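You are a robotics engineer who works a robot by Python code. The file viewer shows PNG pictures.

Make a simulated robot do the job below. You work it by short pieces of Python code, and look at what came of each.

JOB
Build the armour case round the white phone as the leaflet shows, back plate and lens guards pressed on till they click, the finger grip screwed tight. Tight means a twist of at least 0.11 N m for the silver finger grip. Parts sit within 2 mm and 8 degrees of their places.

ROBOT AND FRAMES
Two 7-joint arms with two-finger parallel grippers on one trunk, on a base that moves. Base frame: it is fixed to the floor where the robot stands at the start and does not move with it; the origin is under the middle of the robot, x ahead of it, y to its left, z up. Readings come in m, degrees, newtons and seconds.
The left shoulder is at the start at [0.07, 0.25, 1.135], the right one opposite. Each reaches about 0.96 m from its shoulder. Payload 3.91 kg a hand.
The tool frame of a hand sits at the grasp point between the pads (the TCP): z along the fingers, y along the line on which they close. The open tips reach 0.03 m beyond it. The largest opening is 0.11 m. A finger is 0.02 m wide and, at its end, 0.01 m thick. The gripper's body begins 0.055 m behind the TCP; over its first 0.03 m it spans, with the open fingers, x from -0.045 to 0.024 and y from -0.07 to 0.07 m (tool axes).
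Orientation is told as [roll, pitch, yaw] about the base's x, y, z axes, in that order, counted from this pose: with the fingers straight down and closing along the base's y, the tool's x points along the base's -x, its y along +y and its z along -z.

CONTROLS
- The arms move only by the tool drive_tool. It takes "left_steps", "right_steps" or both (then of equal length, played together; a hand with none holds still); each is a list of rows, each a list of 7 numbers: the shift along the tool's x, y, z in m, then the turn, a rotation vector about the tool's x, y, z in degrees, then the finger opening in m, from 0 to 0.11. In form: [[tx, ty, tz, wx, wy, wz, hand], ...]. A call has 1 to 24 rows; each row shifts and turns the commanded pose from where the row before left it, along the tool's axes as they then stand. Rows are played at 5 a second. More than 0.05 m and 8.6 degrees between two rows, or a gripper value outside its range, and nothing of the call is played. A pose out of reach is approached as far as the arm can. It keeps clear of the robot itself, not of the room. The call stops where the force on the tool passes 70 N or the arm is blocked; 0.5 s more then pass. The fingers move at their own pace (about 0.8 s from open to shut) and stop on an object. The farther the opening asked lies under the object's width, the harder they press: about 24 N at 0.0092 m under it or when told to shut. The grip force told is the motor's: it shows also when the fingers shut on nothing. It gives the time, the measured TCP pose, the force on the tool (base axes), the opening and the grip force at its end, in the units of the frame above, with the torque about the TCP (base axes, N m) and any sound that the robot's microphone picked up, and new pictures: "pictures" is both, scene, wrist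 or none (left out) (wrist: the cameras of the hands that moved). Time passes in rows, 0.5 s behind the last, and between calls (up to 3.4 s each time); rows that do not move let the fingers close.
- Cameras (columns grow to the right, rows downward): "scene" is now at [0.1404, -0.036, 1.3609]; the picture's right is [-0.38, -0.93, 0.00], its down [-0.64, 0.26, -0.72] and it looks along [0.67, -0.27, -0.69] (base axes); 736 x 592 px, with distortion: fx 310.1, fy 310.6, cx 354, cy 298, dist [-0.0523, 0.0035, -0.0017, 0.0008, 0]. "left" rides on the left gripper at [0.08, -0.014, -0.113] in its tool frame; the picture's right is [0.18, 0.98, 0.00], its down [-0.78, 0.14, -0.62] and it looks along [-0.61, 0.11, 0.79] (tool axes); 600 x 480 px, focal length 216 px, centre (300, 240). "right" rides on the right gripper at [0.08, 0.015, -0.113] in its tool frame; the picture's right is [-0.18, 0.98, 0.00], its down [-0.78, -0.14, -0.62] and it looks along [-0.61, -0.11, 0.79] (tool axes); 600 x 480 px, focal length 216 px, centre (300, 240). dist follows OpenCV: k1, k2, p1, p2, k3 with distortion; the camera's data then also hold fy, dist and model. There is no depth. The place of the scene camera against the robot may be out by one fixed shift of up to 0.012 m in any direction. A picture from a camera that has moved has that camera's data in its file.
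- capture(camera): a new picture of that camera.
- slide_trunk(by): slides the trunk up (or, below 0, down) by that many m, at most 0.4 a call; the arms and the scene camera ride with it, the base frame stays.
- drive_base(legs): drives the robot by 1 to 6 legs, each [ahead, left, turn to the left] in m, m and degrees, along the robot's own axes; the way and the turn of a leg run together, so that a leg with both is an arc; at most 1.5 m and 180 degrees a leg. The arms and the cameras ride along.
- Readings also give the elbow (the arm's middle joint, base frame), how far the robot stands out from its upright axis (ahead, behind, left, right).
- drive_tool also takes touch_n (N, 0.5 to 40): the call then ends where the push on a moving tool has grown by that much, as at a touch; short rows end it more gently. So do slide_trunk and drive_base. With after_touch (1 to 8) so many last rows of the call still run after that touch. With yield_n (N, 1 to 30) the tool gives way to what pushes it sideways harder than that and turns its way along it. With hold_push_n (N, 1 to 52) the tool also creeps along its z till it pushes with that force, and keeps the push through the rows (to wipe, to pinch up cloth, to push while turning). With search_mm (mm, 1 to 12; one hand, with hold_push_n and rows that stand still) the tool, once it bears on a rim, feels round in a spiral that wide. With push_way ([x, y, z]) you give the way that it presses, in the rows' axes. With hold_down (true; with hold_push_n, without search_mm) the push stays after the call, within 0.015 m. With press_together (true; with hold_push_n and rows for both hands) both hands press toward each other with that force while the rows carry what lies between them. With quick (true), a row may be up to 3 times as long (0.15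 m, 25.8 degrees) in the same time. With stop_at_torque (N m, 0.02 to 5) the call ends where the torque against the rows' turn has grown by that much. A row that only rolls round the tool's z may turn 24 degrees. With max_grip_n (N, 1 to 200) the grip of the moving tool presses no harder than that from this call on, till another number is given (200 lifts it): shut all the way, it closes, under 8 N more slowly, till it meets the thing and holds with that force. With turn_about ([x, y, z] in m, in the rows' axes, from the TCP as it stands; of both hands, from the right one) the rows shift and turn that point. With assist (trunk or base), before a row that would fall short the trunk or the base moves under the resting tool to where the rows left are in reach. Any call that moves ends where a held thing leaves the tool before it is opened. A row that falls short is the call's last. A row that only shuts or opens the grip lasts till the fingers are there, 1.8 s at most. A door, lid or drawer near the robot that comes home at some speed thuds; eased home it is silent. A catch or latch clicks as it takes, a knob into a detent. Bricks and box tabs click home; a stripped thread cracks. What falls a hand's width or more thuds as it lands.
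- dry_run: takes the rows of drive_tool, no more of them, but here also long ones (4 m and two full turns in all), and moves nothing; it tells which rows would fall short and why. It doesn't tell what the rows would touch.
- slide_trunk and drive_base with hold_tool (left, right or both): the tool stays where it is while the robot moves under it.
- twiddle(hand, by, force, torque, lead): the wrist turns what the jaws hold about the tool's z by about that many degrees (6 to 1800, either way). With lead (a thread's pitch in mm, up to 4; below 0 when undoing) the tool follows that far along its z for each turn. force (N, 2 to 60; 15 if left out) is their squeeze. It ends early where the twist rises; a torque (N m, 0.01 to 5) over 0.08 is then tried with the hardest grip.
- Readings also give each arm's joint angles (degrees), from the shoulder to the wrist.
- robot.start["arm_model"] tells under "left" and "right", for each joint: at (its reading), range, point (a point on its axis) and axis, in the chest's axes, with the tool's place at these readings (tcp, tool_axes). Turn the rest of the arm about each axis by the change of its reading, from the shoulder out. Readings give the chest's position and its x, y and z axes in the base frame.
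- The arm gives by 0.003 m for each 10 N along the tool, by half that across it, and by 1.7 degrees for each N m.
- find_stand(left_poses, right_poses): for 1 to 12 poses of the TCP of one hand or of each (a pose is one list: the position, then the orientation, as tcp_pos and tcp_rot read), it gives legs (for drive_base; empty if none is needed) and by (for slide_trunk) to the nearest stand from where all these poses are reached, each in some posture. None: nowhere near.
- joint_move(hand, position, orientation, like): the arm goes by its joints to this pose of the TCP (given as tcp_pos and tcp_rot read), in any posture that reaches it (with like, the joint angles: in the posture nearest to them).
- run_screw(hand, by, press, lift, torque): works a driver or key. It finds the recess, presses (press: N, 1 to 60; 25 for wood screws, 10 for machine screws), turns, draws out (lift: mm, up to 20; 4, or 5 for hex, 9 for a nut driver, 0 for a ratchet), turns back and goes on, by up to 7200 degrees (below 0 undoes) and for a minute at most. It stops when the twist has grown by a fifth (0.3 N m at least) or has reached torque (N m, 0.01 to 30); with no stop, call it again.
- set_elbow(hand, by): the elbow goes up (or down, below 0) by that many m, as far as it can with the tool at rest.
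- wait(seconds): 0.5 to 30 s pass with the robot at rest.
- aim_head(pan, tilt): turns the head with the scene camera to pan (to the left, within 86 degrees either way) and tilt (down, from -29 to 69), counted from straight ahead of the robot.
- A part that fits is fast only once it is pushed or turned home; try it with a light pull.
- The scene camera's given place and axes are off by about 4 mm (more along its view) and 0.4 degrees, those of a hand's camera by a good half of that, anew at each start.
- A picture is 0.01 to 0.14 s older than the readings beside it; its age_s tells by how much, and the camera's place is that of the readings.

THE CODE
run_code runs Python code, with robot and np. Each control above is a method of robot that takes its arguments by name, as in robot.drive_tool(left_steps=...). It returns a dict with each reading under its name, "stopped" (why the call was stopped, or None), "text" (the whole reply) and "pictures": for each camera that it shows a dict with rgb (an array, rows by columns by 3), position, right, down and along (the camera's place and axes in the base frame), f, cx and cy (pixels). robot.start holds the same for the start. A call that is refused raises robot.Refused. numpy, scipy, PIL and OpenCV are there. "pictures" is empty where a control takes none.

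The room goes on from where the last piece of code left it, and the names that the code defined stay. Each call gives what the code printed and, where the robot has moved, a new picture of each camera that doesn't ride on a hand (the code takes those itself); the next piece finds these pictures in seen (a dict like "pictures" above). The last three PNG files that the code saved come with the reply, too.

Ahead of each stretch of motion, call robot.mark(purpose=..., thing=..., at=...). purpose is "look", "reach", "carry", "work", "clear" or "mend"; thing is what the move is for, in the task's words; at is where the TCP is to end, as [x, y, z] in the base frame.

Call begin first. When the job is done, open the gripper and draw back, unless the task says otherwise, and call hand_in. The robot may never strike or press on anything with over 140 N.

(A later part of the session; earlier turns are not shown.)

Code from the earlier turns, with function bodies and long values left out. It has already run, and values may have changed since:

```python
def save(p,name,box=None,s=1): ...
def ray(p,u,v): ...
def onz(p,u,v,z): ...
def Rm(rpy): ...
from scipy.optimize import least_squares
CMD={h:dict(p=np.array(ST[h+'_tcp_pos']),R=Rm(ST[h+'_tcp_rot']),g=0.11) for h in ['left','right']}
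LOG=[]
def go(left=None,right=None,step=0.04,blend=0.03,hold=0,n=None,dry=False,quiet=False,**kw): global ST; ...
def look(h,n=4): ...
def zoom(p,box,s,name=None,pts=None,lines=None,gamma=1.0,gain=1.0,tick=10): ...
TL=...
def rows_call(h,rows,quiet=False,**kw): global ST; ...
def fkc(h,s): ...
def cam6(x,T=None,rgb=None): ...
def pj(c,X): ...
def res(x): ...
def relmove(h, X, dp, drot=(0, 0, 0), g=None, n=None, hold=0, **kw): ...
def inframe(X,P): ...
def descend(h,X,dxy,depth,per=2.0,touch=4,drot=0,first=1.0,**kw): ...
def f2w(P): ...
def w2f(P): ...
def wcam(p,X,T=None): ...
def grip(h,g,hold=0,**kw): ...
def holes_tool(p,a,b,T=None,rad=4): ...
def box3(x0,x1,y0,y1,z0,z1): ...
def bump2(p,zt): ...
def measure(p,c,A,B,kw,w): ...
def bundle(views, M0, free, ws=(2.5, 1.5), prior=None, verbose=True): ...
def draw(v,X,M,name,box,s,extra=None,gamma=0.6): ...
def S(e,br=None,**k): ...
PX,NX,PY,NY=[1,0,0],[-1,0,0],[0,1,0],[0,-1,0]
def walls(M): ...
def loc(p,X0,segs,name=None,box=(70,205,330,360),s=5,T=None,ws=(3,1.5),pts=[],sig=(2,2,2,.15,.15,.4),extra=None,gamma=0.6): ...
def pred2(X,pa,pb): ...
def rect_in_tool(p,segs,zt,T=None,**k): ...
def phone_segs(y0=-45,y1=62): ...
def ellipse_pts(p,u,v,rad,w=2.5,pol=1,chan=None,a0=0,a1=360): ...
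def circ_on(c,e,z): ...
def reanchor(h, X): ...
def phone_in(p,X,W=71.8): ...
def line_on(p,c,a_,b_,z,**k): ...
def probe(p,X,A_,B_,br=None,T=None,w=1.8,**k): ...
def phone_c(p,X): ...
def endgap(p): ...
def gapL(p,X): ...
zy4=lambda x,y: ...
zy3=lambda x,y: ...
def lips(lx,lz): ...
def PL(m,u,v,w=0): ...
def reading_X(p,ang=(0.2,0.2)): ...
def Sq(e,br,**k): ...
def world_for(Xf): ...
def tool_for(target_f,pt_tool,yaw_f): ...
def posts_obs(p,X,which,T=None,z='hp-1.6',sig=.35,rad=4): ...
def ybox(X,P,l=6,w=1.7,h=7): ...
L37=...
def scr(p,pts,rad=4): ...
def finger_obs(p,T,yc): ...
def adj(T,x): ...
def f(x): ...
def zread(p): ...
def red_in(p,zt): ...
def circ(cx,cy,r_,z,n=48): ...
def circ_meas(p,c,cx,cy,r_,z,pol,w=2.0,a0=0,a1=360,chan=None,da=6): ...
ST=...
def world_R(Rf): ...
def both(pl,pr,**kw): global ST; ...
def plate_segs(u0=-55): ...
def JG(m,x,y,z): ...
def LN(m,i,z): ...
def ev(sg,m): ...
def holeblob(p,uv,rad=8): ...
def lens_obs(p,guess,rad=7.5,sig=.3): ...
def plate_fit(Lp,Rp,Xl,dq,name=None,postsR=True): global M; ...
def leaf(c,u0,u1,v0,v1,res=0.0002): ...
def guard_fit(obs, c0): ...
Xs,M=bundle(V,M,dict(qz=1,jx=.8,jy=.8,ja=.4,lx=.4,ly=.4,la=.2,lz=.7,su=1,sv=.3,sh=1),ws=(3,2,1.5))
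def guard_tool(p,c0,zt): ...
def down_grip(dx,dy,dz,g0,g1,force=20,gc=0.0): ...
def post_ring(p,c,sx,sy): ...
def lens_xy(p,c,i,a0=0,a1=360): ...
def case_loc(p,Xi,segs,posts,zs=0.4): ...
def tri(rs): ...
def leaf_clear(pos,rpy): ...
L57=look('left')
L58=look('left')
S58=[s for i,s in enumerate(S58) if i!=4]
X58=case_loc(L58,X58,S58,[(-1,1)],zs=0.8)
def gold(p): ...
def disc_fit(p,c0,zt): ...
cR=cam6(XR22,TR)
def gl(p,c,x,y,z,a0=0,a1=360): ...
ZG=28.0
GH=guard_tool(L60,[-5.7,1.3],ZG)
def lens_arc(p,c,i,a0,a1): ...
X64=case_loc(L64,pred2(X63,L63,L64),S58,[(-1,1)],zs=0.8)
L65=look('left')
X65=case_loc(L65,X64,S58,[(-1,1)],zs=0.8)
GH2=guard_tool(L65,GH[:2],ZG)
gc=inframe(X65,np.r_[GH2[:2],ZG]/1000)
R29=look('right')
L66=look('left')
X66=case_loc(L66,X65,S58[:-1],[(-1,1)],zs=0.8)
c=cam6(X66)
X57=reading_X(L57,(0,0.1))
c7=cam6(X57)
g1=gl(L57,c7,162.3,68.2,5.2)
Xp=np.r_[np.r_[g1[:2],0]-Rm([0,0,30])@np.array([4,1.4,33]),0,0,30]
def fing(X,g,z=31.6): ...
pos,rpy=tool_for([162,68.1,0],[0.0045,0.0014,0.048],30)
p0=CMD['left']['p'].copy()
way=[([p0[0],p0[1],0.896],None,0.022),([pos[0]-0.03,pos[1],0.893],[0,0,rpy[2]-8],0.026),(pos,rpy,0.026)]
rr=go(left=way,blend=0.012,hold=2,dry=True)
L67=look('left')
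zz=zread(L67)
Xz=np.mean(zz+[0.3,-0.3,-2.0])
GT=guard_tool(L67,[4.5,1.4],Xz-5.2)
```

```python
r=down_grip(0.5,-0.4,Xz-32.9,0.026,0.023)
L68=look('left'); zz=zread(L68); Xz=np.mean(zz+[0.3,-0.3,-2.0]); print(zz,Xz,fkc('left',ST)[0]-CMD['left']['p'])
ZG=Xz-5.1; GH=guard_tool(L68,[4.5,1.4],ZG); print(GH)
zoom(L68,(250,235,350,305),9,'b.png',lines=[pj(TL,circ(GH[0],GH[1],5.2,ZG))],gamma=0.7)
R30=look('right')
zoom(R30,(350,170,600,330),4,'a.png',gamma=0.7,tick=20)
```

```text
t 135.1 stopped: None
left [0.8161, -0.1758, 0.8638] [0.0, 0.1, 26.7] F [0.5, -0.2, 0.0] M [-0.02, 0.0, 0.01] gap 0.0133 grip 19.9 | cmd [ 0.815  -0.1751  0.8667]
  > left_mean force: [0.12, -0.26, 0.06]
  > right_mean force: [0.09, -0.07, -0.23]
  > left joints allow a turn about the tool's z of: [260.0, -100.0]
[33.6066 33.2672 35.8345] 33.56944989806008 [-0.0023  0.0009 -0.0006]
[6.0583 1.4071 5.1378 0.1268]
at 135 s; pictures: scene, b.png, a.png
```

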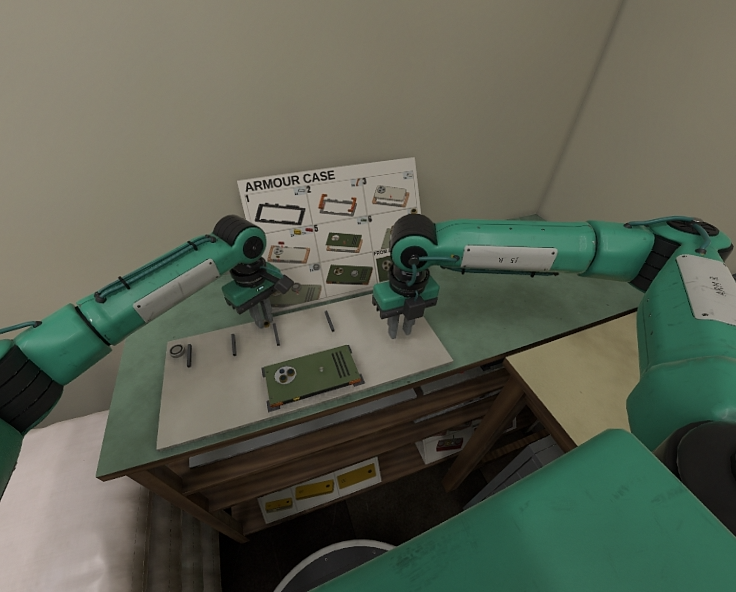

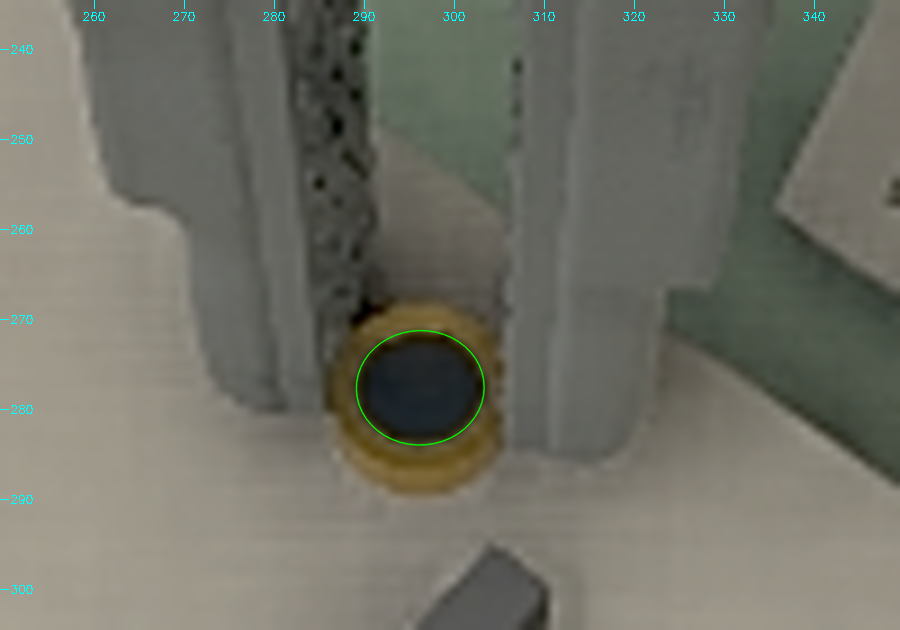

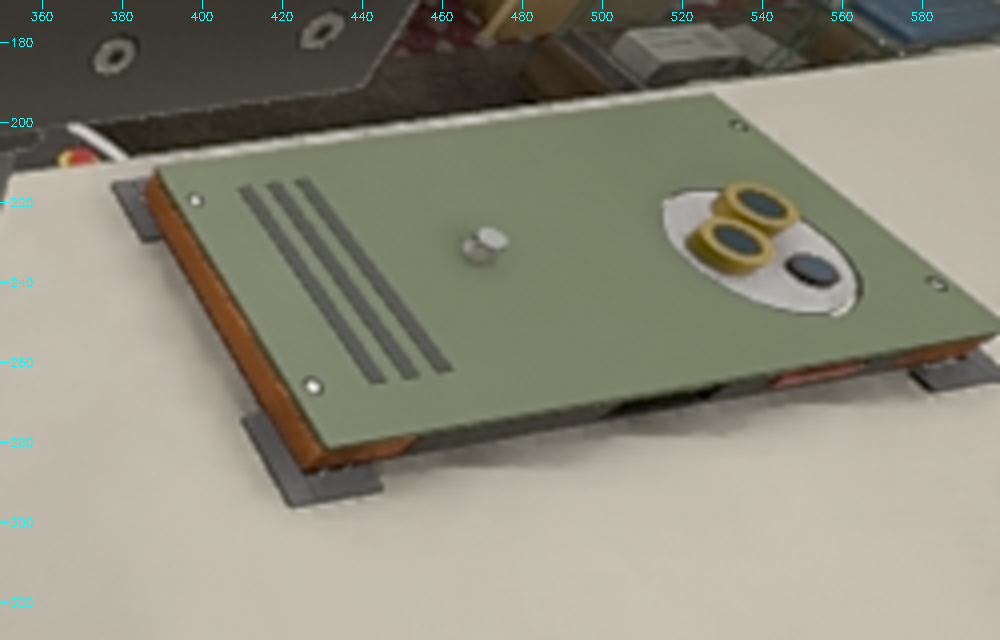

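```python
GP=np.array([GH[0],GH[1],ZG])/1000
M['lx'],M['ly']=11.0,48.5
l1=LN(M,1,0); print(l1)
pos,rpy=tool_for([l1[0],l1[1]-0.7,29.0],GP,30); p0=CMD['left']['p'].copy()
robot.mark(purpose='carry',thing='third lens guard',at=[float(pos[0]),float(pos[1]),0.876])
r=go(left=[([p0[0]-0.002,p0[1],0.891],None,0),([pos[0]+0.022,pos[1],0.896],rpy,0),(pos,rpy,0)],blend=0.012,step=0.035,hold=2)
L69=look('left'); print(zread(L69),fkc('left',ST)[0]-CMD['left']['p']); X69r=reading_X(L69,(0,0)); print(X69r)
print(guard_tool(L69,GH[:2],ZG))
save(L69,'a.png',s=2)
S69=[S('Q(-55,qw),Q(25,qw)',PX),S('Q(ql,-40),Q(ql,40)',PY),S('Q(-80,-qw),Q(30,-qw)',PX),S('Q(-ql,-40),Q(-ql,40)',NY)]
draw(dict(p=L69,segs=S69),X69r,M,'b.png',(170,220,500,480),3);
```

```text
[np.float64(20.14617235944859), np.float64(53.7583296940434), 0]
t 137.0 stopped: None
left [0.673, -0.1812, 0.8845] [0.0, 0.1, 26.7] F [0.3, 0.1, 0.1] M [-0.02, -0.01, 0.02] gap 0.0133 grip 19.9 | cmd [ 0.6742 -0.1802  0.8874]
  > left_mean force: [-0.45, -0.02, 0.04]
  > right_mean force: [0.03, 0.27, 0.62]
  > left joints allow a turn about the tool's z of: [280.0, -70.0]
[54.3066 54.2672 56.645 ] [-0.0058  0.0004 -0.0005]
[24.5274 53.7853 54.2869  0.      0.     30.0279]
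[6.0608 1.3734 5.134  0.1212]
at 137 s; pictures: scene, a.png, b.png
```

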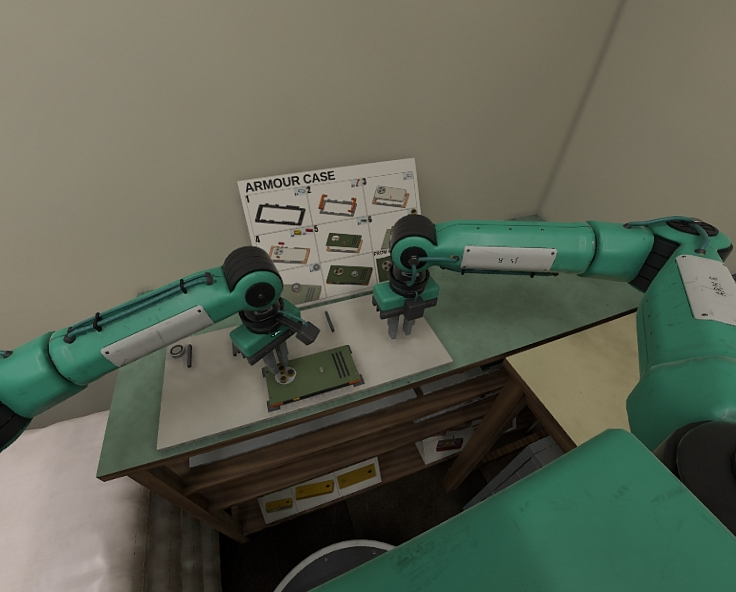

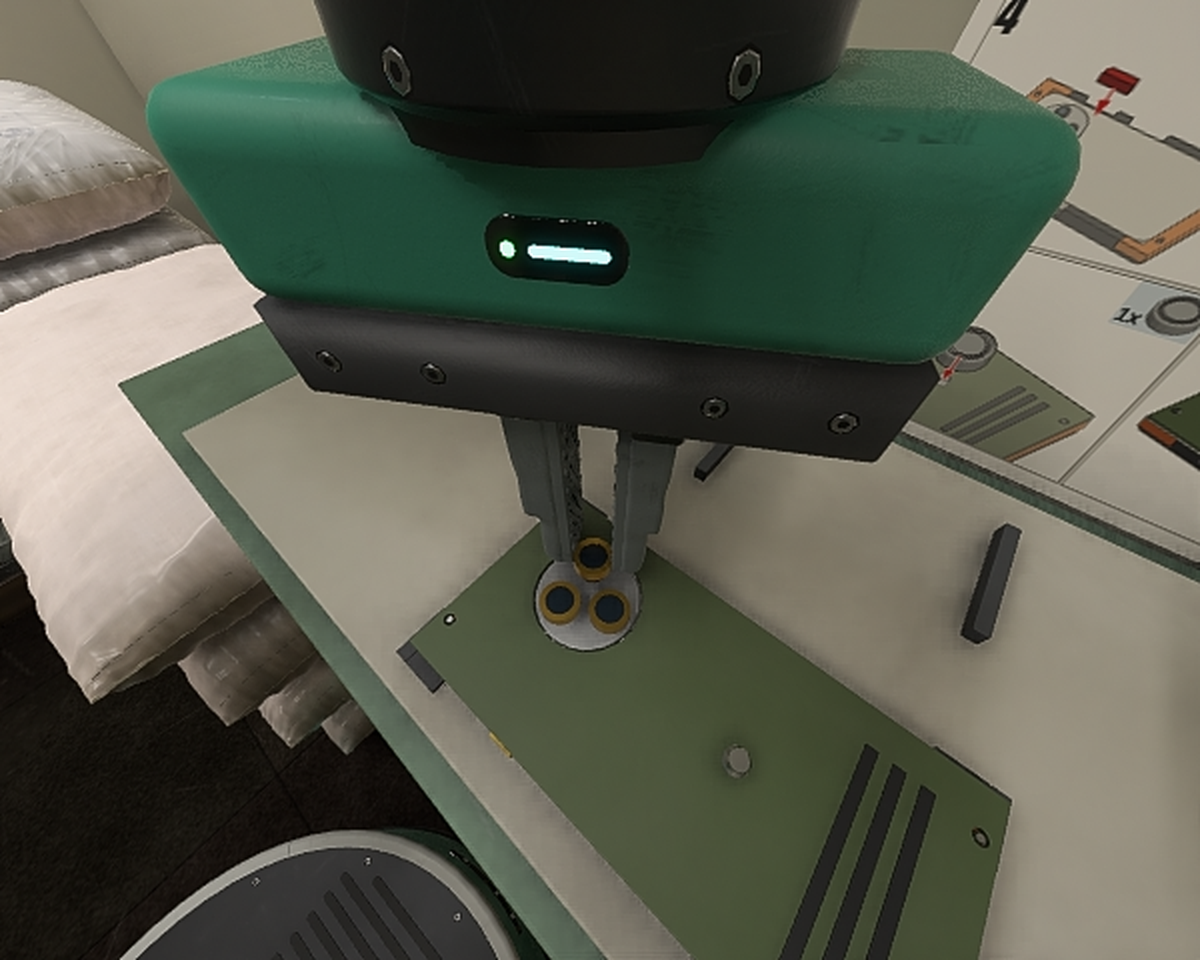

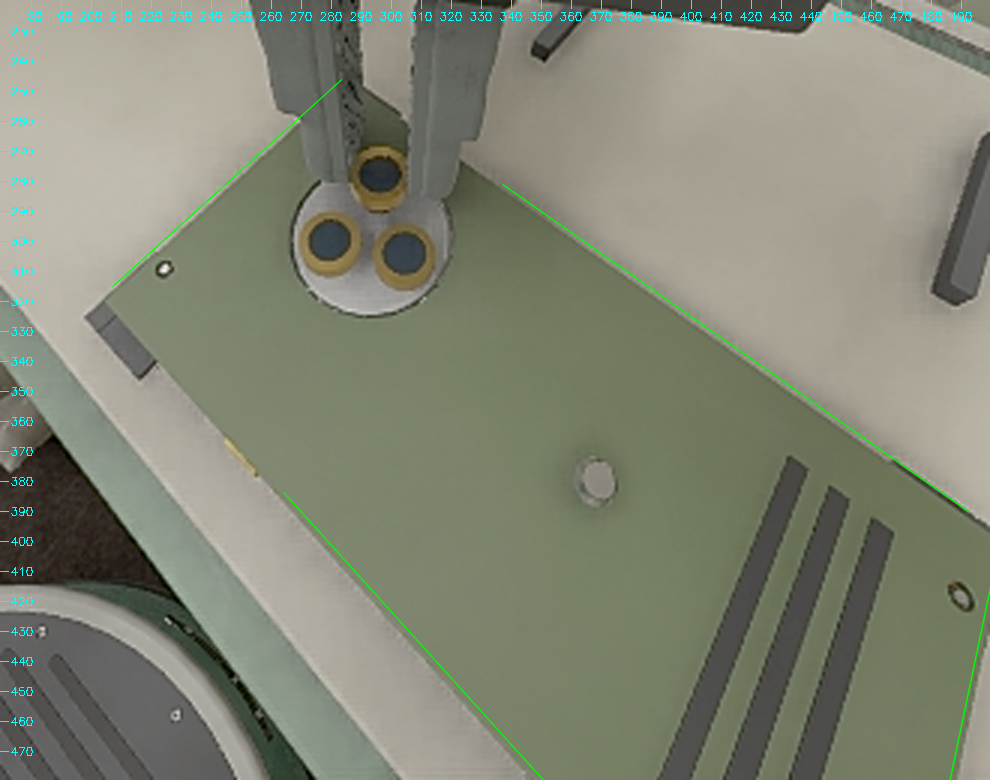

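```python
S69=[S('Q(-40,qw),Q(25,qw)',NX),S('Q(ql,-18),Q(ql,38)',PY),S('Q(-60,-qw),Q(30,-qw)',PX),S('Q(-ql,-40),Q(-ql,-5)',NY)]
def third(p,X):
    c=cam6(X); a=gl(p,c,*LN(M,0,0)[:2],17.5); b=gl(p,c,*LN(M,2,0)[:2],17.5)
    d=b[:2]-a[:2]; u=d/np.linalg.norm(d); t=(a[:2]+b[:2])/2+np.array([u[1],-u[0]])*1.5*M['lr']
    g=guard_tool(p,GH[:2],ZG); gc=inframe(X,np.r_[g[:2],ZG]/1000)
    print('g0',a,'g2',b,'dist',np.linalg.norm(d),'\ntarget',t,'held',gc,g,'\nFK-cmd',fkc('left',p['st'])[0]-p['cmd']['p'])
    return t,gc
X69=case_loc(L69,X69r,S69,[(-1,1),(1,-1)],zs=0.8)
t,gc=third(L69,X69)
c=cam6(X69)
zoom(L69,(345,360,395,400),16,'a.png',gamma=0.7,lines=[pj(c,circ(0.09,-20.2,3.5,12.8)),(pj(c,circ(0.09,-20.2,2.8,17.6)),(255,0,255))])
zoom(L69,(345,360,395,400),16,'b.png',gamma=0.7)
for t_,cm,s in LOG[-12:]: print(t_,np.round((fkc('left',s)[0]-cm['left']['p'])*1000,1),s['left_joint angles'])
```

```text
[25.75 54.74 54.36  0.07  0.05 30.05] was [25.68 54.74 54.3   0.    0.   30.03]
{}
pts [ 0.  -0.6  0.1  0.2]
g0 [10.8786 37.7252  5.2594  0.1175] g2 [ 1.7144 53.5857  5.2214  0.1011] dist 18.317776256209314 
target [19.9987 53.5726] held [19.7774 52.9176 25.8976] [6.0608 1.3734 5.134  0.1212] 
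FK-cmd [-0.0058  0.0004 -0.0005]
121.2 [-3.9  2.4  0.5] [76.6, 16.2, -84.2, 106.7, 78.2, -95.3, 55.6]
122.1 [-3.1  1.6 -0.4] [76.2, 15.7, -84.7, 106.1, 77.5, -94.9, 55.6]
124.5 [-2.6  0.6 -1.2] [76.1, 15.5, -84.7, 105.9, 77.3, -95.0, 55.6]
125.3 [-3.  -1.7 -1. ] [76.0, 15.7, -84.6, 106.1, 77.4, -94.9, 55.5]
125.7 [-3.1 -1.4 -0.9] [76.0, 15.9, -84.6, 106.3, 77.4, -94.9, 55.6]
128.1 [-2.3  0.2 -3.3] [75.8, 16.1, -84.7, 106.3, 77.1, -94.8, 55.2]
129.0 [-2.9  0.3 -1.9] [75.8, 16.0, -84.7, 106.5, 76.9, -94.9, 55.7]
129.9 [-4.4 -0.1 -2.3] [75.8, 15.9, -84.6, 106.3, 77.2, -95.0, 55.5]
130.6 [-5.2  1.2 -2.8] [75.7, 16.1, -84.7, 106.5, 77.1, -94.9, 55.5]
133.1 [-2.2  2.3 -1.1] [76.3, 9.7, -79.0, 74.3, 74.4, -94.0, 89.2]
135.1 [-2.3  0.9 -0.6] [75.5, 9.3, -79.3, 73.6, 73.9, -93.5, 88.9]
137.0 [-5.8  0.4 -0.5] [73.4, 15.0, -80.0, 101.7, 75.2, -98.4, 110.8]
at 137 s; pictures: a.png, b.png
```

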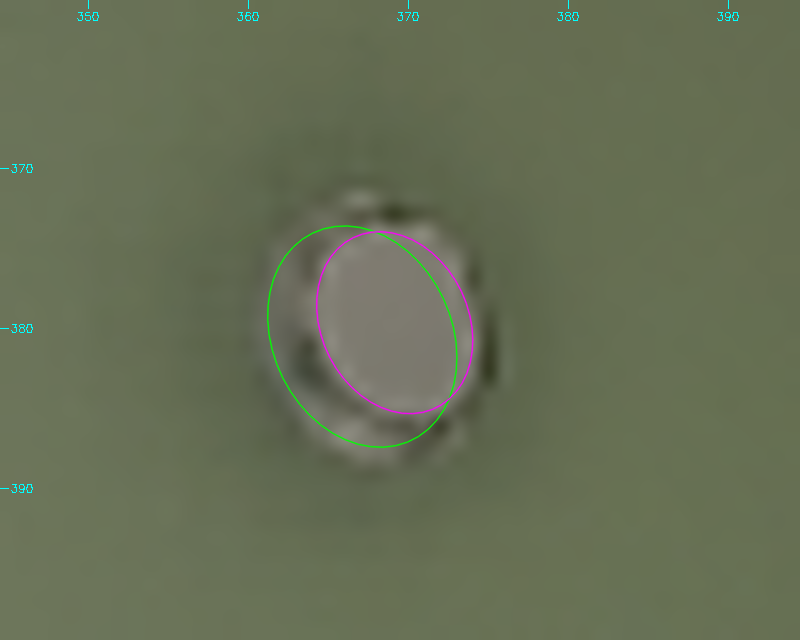

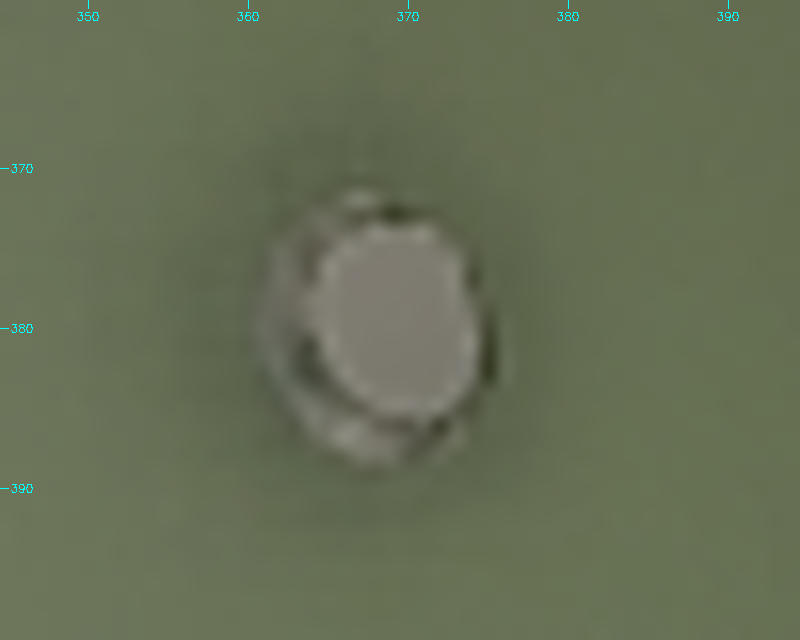

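```python
r=relmove('left',X69,[-0.1,1.1,21.0-gc[2]],n=2,hold=2)
L70=look('left'); print(zread(L70))
X70=case_loc(L70,pred2(X69,L69,L70),S69,[(-1,1),(1,-1)],zs=0.8)
t,gc=third(L70,X70)
c=cam6(X70)
zoom(L70,(255,250,335,325),10,'a.png',gamma=0.6,lines=[pj(c,circ(t[0],t[1],5.15,gc[2]))])
R31=look('right')
zoom(R31,(510,205,580,260),14,'b.png',gamma=0.6)
```

```text
t 138.3 stopped: None
left [0.6735, -0.1799, 0.8792] [0.0, 0.1, 26.7] F [-1.3, 0.1, 0.7] M [-0.03, 0.03, 0.0] gap 0.0133 grip 20.7 | cmd [ 0.6741 -0.1791  0.8825]
  > left_mean force: [-0.57, -0.07, 0.22]
  > right_mean force: [0.0, -0.06, -0.07]
  > left joints allow a turn about the tool's z of: [280.0, -70.0]
[49.0066 49.3672 51.4279]
[26.39 55.4  49.52  0.1   0.14 30.02] was [26.37 55.38 49.08  0.08  0.11 29.91]
{}
pts [-0.4 -0.3 -0.5  0. ]
g0 [10.9195 37.7479  5.2251  0.0942] g2 [ 1.7476 53.6168  5.2587  0.1004] dist 18.328788595950602 
target [20.0347 53.6013] held [20.3508 53.5828 21.0662] [6.0612 1.3992 5.1442 0.1313] 
FK-cmd [-0.0058 -0.0003 -0.0008]
at 138 s; pictures: scene, a.png, b.png
```

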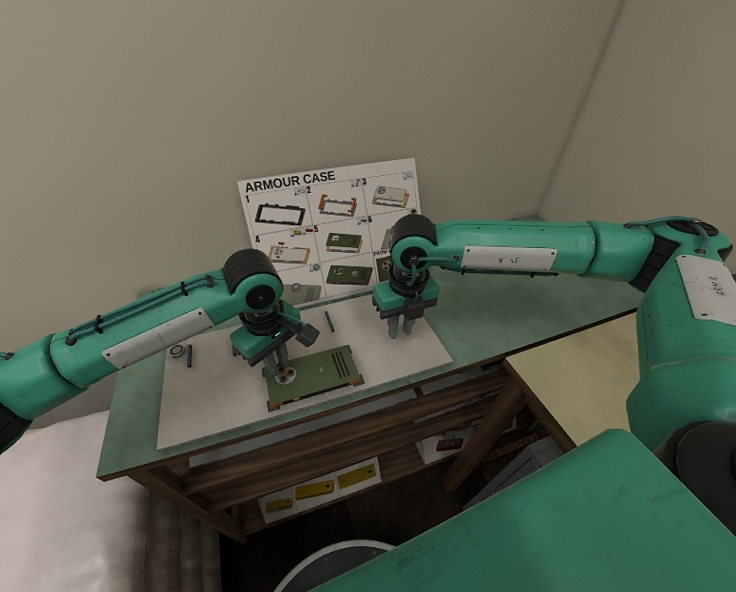

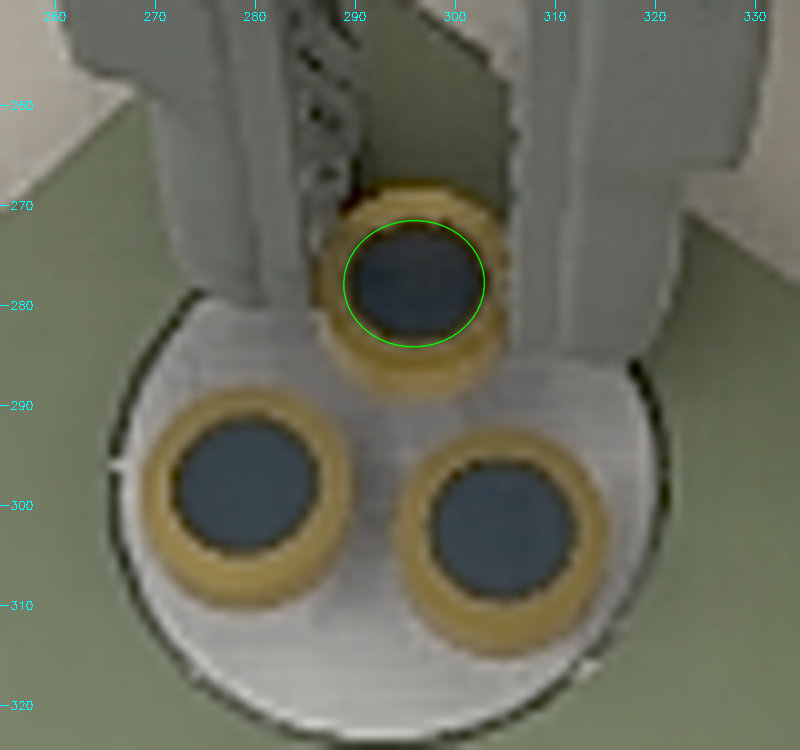

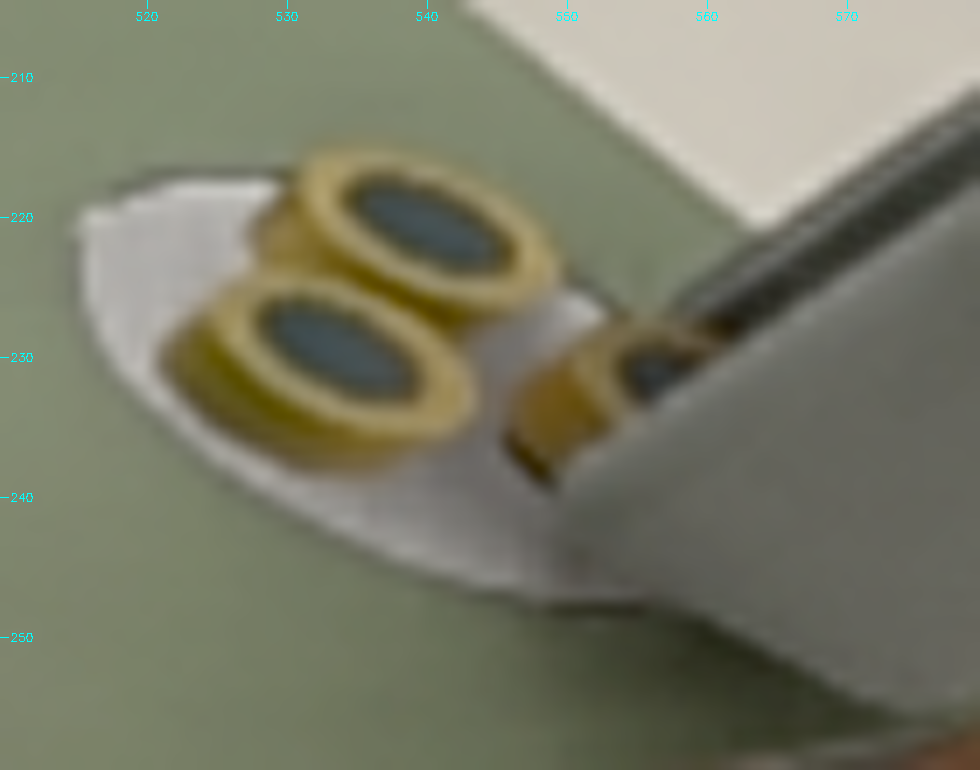

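```python
robot.mark(purpose='work',thing='third lens guard (press till it clicks)',at=[float(x) for x in np.array(ST['left_tcp_pos'])-[0,0,0.0035]])
r=descend('left',X70,[-0.4,0.15],9.6,per=1.0,touch=9,first=0.6)
L71=look('left'); print(zread(L71))
X71=case_loc(L71,pred2(X70,L70,L71),S69,[(-1,1),(1,-1)],zs=0.8)
t,gc=third(L71,X71)
c=cam6(X71)
zoom(L71,(255,250,335,325),10,'a.png',gamma=0.6,lines=[pj(c,circ(t[0],t[1],5.15,17.5))])
R32=look('right')
zoom(R32,(510,205,580,260),14,'b.png',gamma=0.6)
```

```text
t 140.8 stopped: stopped in row 10 (left hand): the force on the tool changed by as much as was asked; the commanded pose now lies on the row's line, as far along as the tool got
left [0.6733, -0.1784, 0.8769] [0.0, 0.1, 26.7] F [0.8, -0.4, 0.0] M [0.0, -0.06, 0.02] gap 0.0132 grip 19.6 | cmd [ 0.6741 -0.1791  0.8825]
  > left joints allow a turn about the tool's z of: [280.0, -70.0]
  > heard: snap
  > stopped in row 10 (left hand): the force on the tool changed by as much as was asked; the commanded pose now lies on the row's line, as far along as the tool got
[46.7066 46.1672 48.033 ]
[26.56 56.06 46.32  0.16  0.16 30.02] was [26.54 56.17 45.68  0.06  0.07 30.04]
{}
  big 0 Q(-ql,-40),Q(-ql,-5) [ 0.16 -0.37]
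pts [0.  0.2 0.4 0.5]
g0 [11.5991 38.6212  5.2672  0.0899] g2 [ 2.4757 54.5189  5.2506  0.0798] dist 18.329520728286745 
target [20.7628 54.4469] held [20.7143 54.3995 17.8694] [5.815  1.4098 5.2258 0.1073] 
FK-cmd [-0.0047  0.0008 -0.0008]
at 141 s; pictures: scene, a.png, b.png
```

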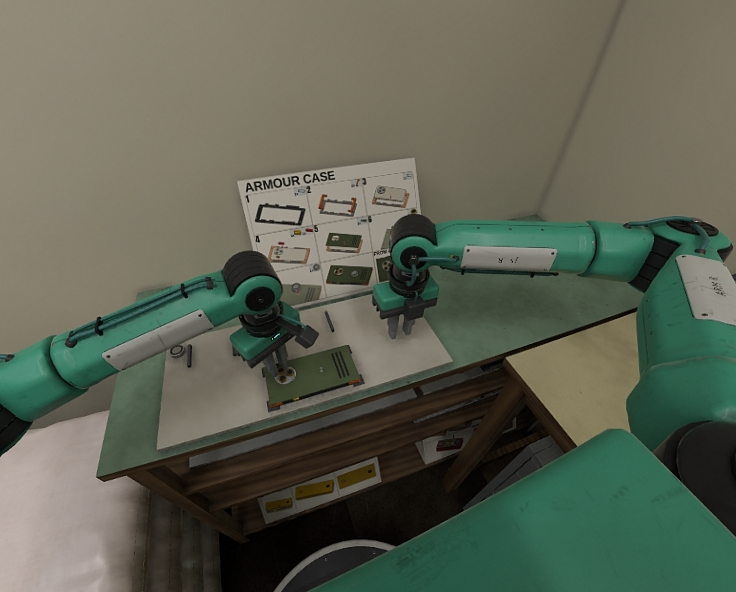

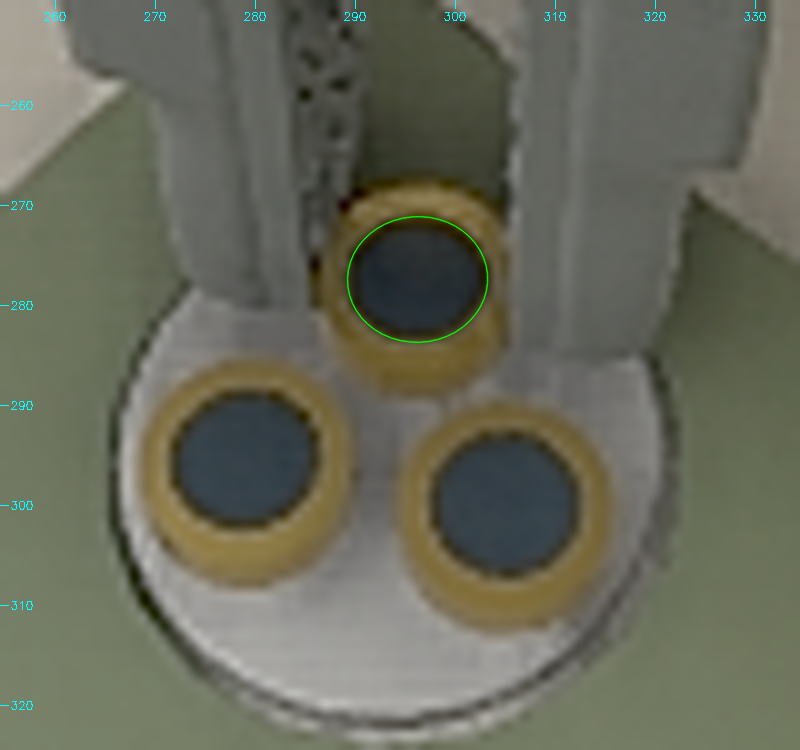

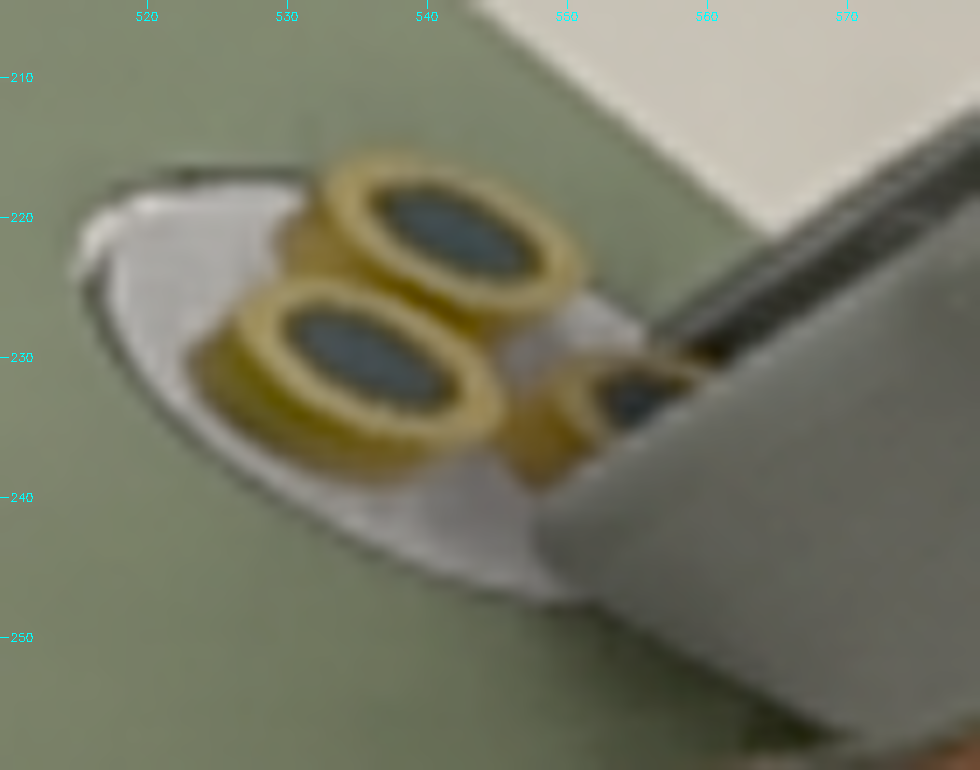

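```python
robot.mark(purpose='work',thing='third lens guard (light pull to check it)',at=[float(x) for x in np.array(ST['left_tcp_pos'])+[0,-0.0008,0.0015]])
r=relmove('left',X71,[0.0,-0.8,1.8],n=1,hold=3)
L72=look('left'); print(zread(L72))
X72=case_loc(L72,X71,S69,[(-1,1),(1,-1)],zs=0.8)
t,gc=third(L72,X72)
c=cam6(X72)
zoom(L72,(255,250,335,325),10,'a.png',gamma=0.6,lines=[pj(c,circ(t[0],t[1],5.15,17.5))])
a=zoom(L58,(40,195,115,260),8,gamma=0.8); zoom(L58,(40,195,115,260),12,'b.png',gamma=0.8)
zoom(L37,(160,375,280,480),8,'c.png',gamma=0.8)
```

```text
t 141.6 stopped: None
left [0.6737, -0.1809, 0.8774] [0.0, 0.1, 26.7] F [-0.6, -0.1, -1.8] M [0.01, 0.0, -0.06] gap 0.0132 grip 20.1 | cmd [ 0.6737 -0.1797  0.8809]
  > left_mean force: [-0.34, 0.05, -1.87]
  > right_mean force: [0.21, -0.02, 0.03]
  > left joints allow a turn about the tool's z of: [280.0, -70.0]
[47.2066 46.7672 49.6873]
[26.35 54.87 46.85  0.21  0.26 30.11] was [26.33 54.91 47.34  0.16  0.16 30.02]
{}
pts [ 0.5  0.   0.3 -0. ]
g0 [11.5184 37.528   5.2931  0.092 ] g2 [ 2.3569 53.4582  5.2758  0.0836] dist 18.376726062188386 
target [20.6558 53.3824] held [20.451 53.198 18.41 ] [5.8142 1.4067 5.2195 0.1095] 
FK-cmd [-0.005  -0.0003 -0.001 ]
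at 142 s; pictures: scene, a.png, b.png, c.png
```

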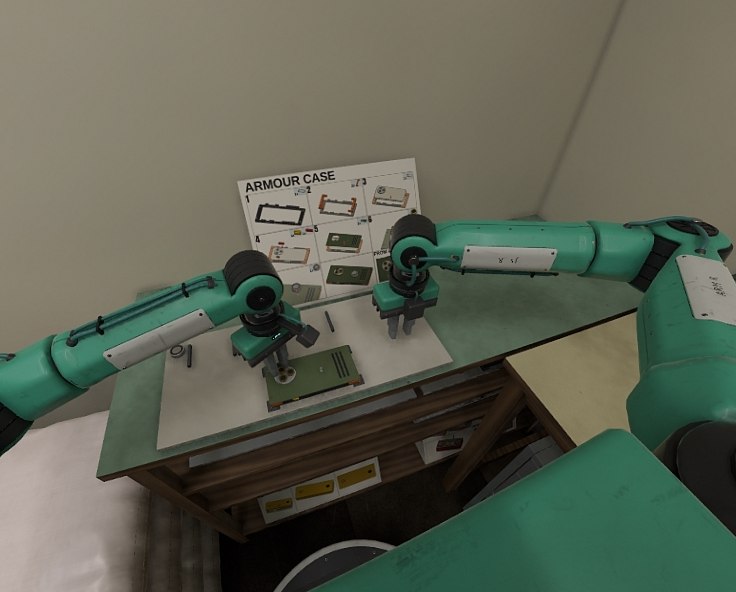

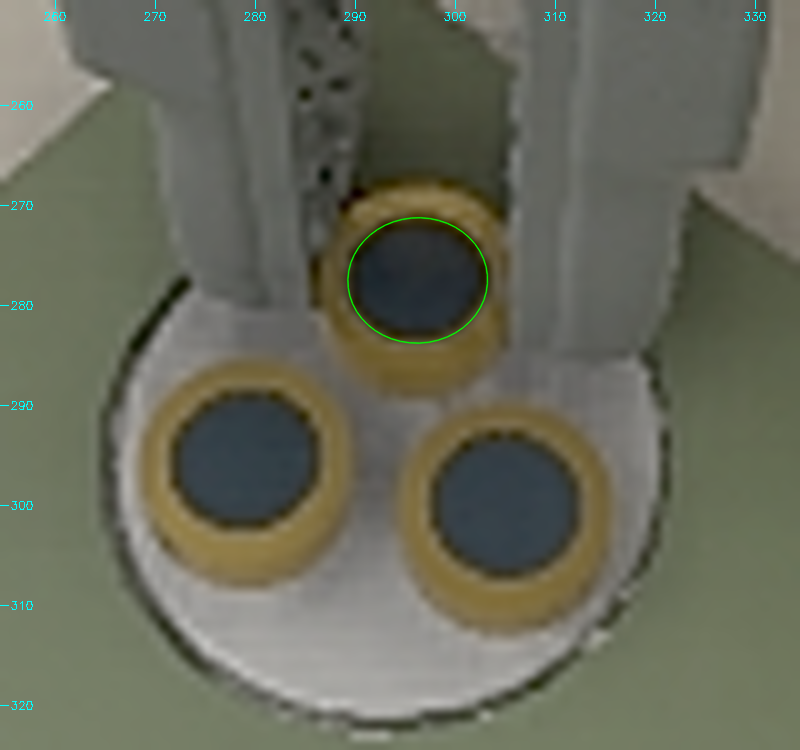

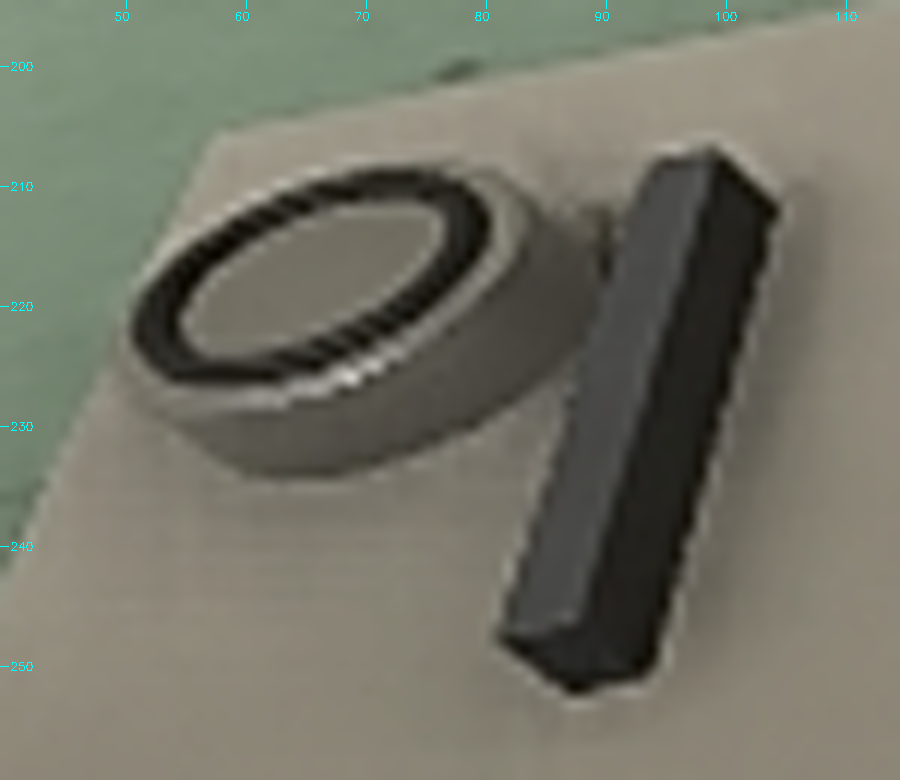

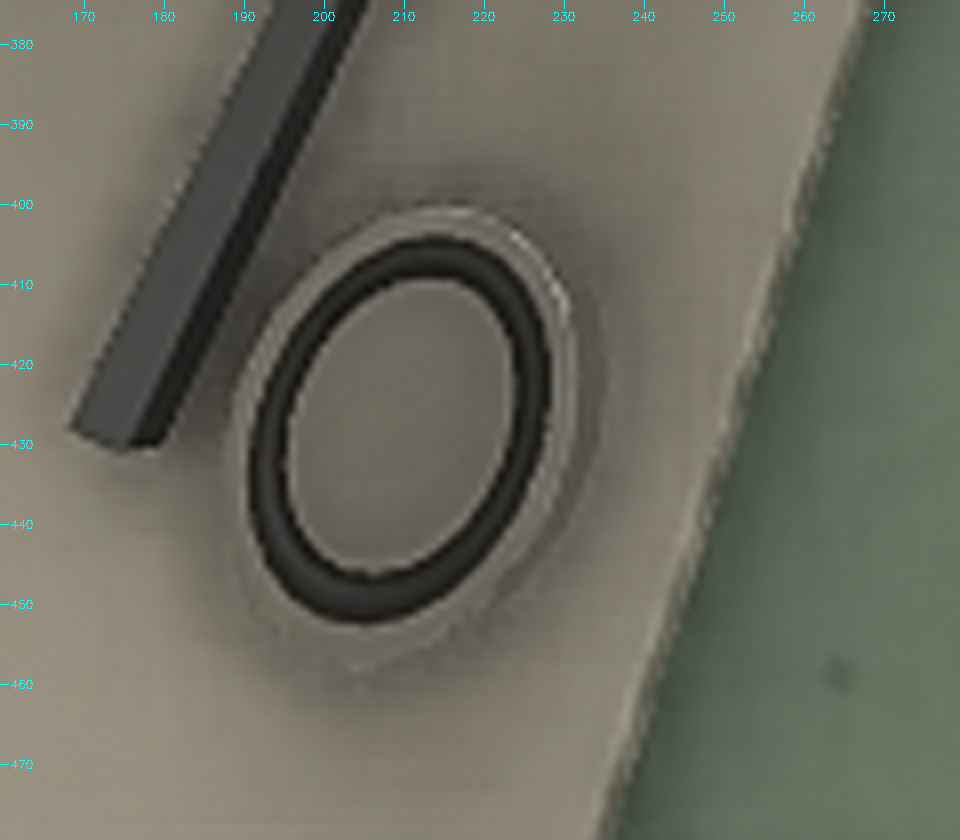

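```python
p0=CMD['left']['p'].copy()
robot.mark(purpose='clear',thing='third lens guard',at=[float(p0[0]),float(p0[1]),0.897])
r=rows_call('left',[[0.0003,0.0003,0.0008,0,0,0,0],[0,0,0,0,0,0,0.022]])
L73=look('left'); X73=case_loc(L73,X72,S69,[(-1,1),(1,-1)],zs=0.8); t,gc=third(L73,X73)
zoom(L73,(255,250,335,325),10,'a.png',gamma=0.6)
X37r=reading_X(L37,(0.1,0.1)); print(X37r,globals().get('X37'))
c37=cam6(X37r); c58=cam6(X58)
P,e=tri([ray(c37,209.5,427),ray(c58,65.7,217.3)]); print(P*1000,e,f2w(P*1000))
def ring_fit(obs,c0,wz=0.02):
    x=np.array(c0,float)
    for w in (4,2.5):
        E=[(c,circ_meas(p,c,x[0],x[1],x[3]+1.25*s,x[2],s,w=w),s) for p,c in obs for s in (1,-1)]
        def f(x): return np.concatenate([np.hypot(*(np.array([onz(c,*q,x[2]/1000)[:2] for q in e])*1000-x[:2]).T)-x[3]-s*x[4] for c,e,s in E]+[[(x[2]-c0[2])*wz]])
        x=least_squares(f,x,loss='soft_l1',f_scale=0.15).x
    return x
FG=ring_fit([(L37,c37),(L58,c58)],np.r_[P*1000,11,1.25]); print(FG)
for p,c,box,s,nm in ((L58,c58,(40,195,115,260),12,'b.png'),(L37,c37,(160,375,280,480),8,'c.png')):
    zoom(p,box,s,nm,gamma=0.8,lines=[pj(c,circ(FG[0],FG[1],FG[3],FG[2])),(pj(c,circ(FG[0],FG[1],15,0)),(255,0,255)),(pj(c,circ(FG[0],FG[1],15,9)),(255,0,0))])
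```

```text
t 142.4 stopped: None
left [0.6745, -0.1805, 0.878] [0.1, 0.1, 26.6] F [0.1, -0.4, 1.5] M [-0.05, 0.0, 0.0] gap 0.0222 grip 0.1 | cmd [ 0.6733 -0.1796  0.8801]
  > left joints allow a turn about the tool's z of: [280.0, -70.0]
[25.61 54.81 47.45  0.32  0.29 30.05] was [25.59 54.9  47.66  0.21  0.26 30.11]
{}
  big 0 Q(-ql,-40),Q(-ql,-5) [-0.4   0.14]
pts [0.3 0.2 0.1 0.6]
g0 [11.4342 37.6159  5.2393  0.1126] g2 [ 2.2117 53.4406  5.2456  0.0947] dist 18.315973172920575 
target [20.4954 53.4965] held [19.9507 52.9202 19.0157] [5.7007 1.0415 5.1608 0.1415] 
FK-cmd [-0.0056 -0.0003  0.0001]
[  37.1817  290.0112   90.7589    0.1       0.1    -174.5721] None
[142.3704 254.7354  10.0904] [0.001116701564092923, 0.001116701564092984] [0.8038 0.009  0.8403]
[141.77   255.4767  10.1871  10.9707   1.6013]
at 142 s; pictures: scene, a.png, b.png, c.png
```

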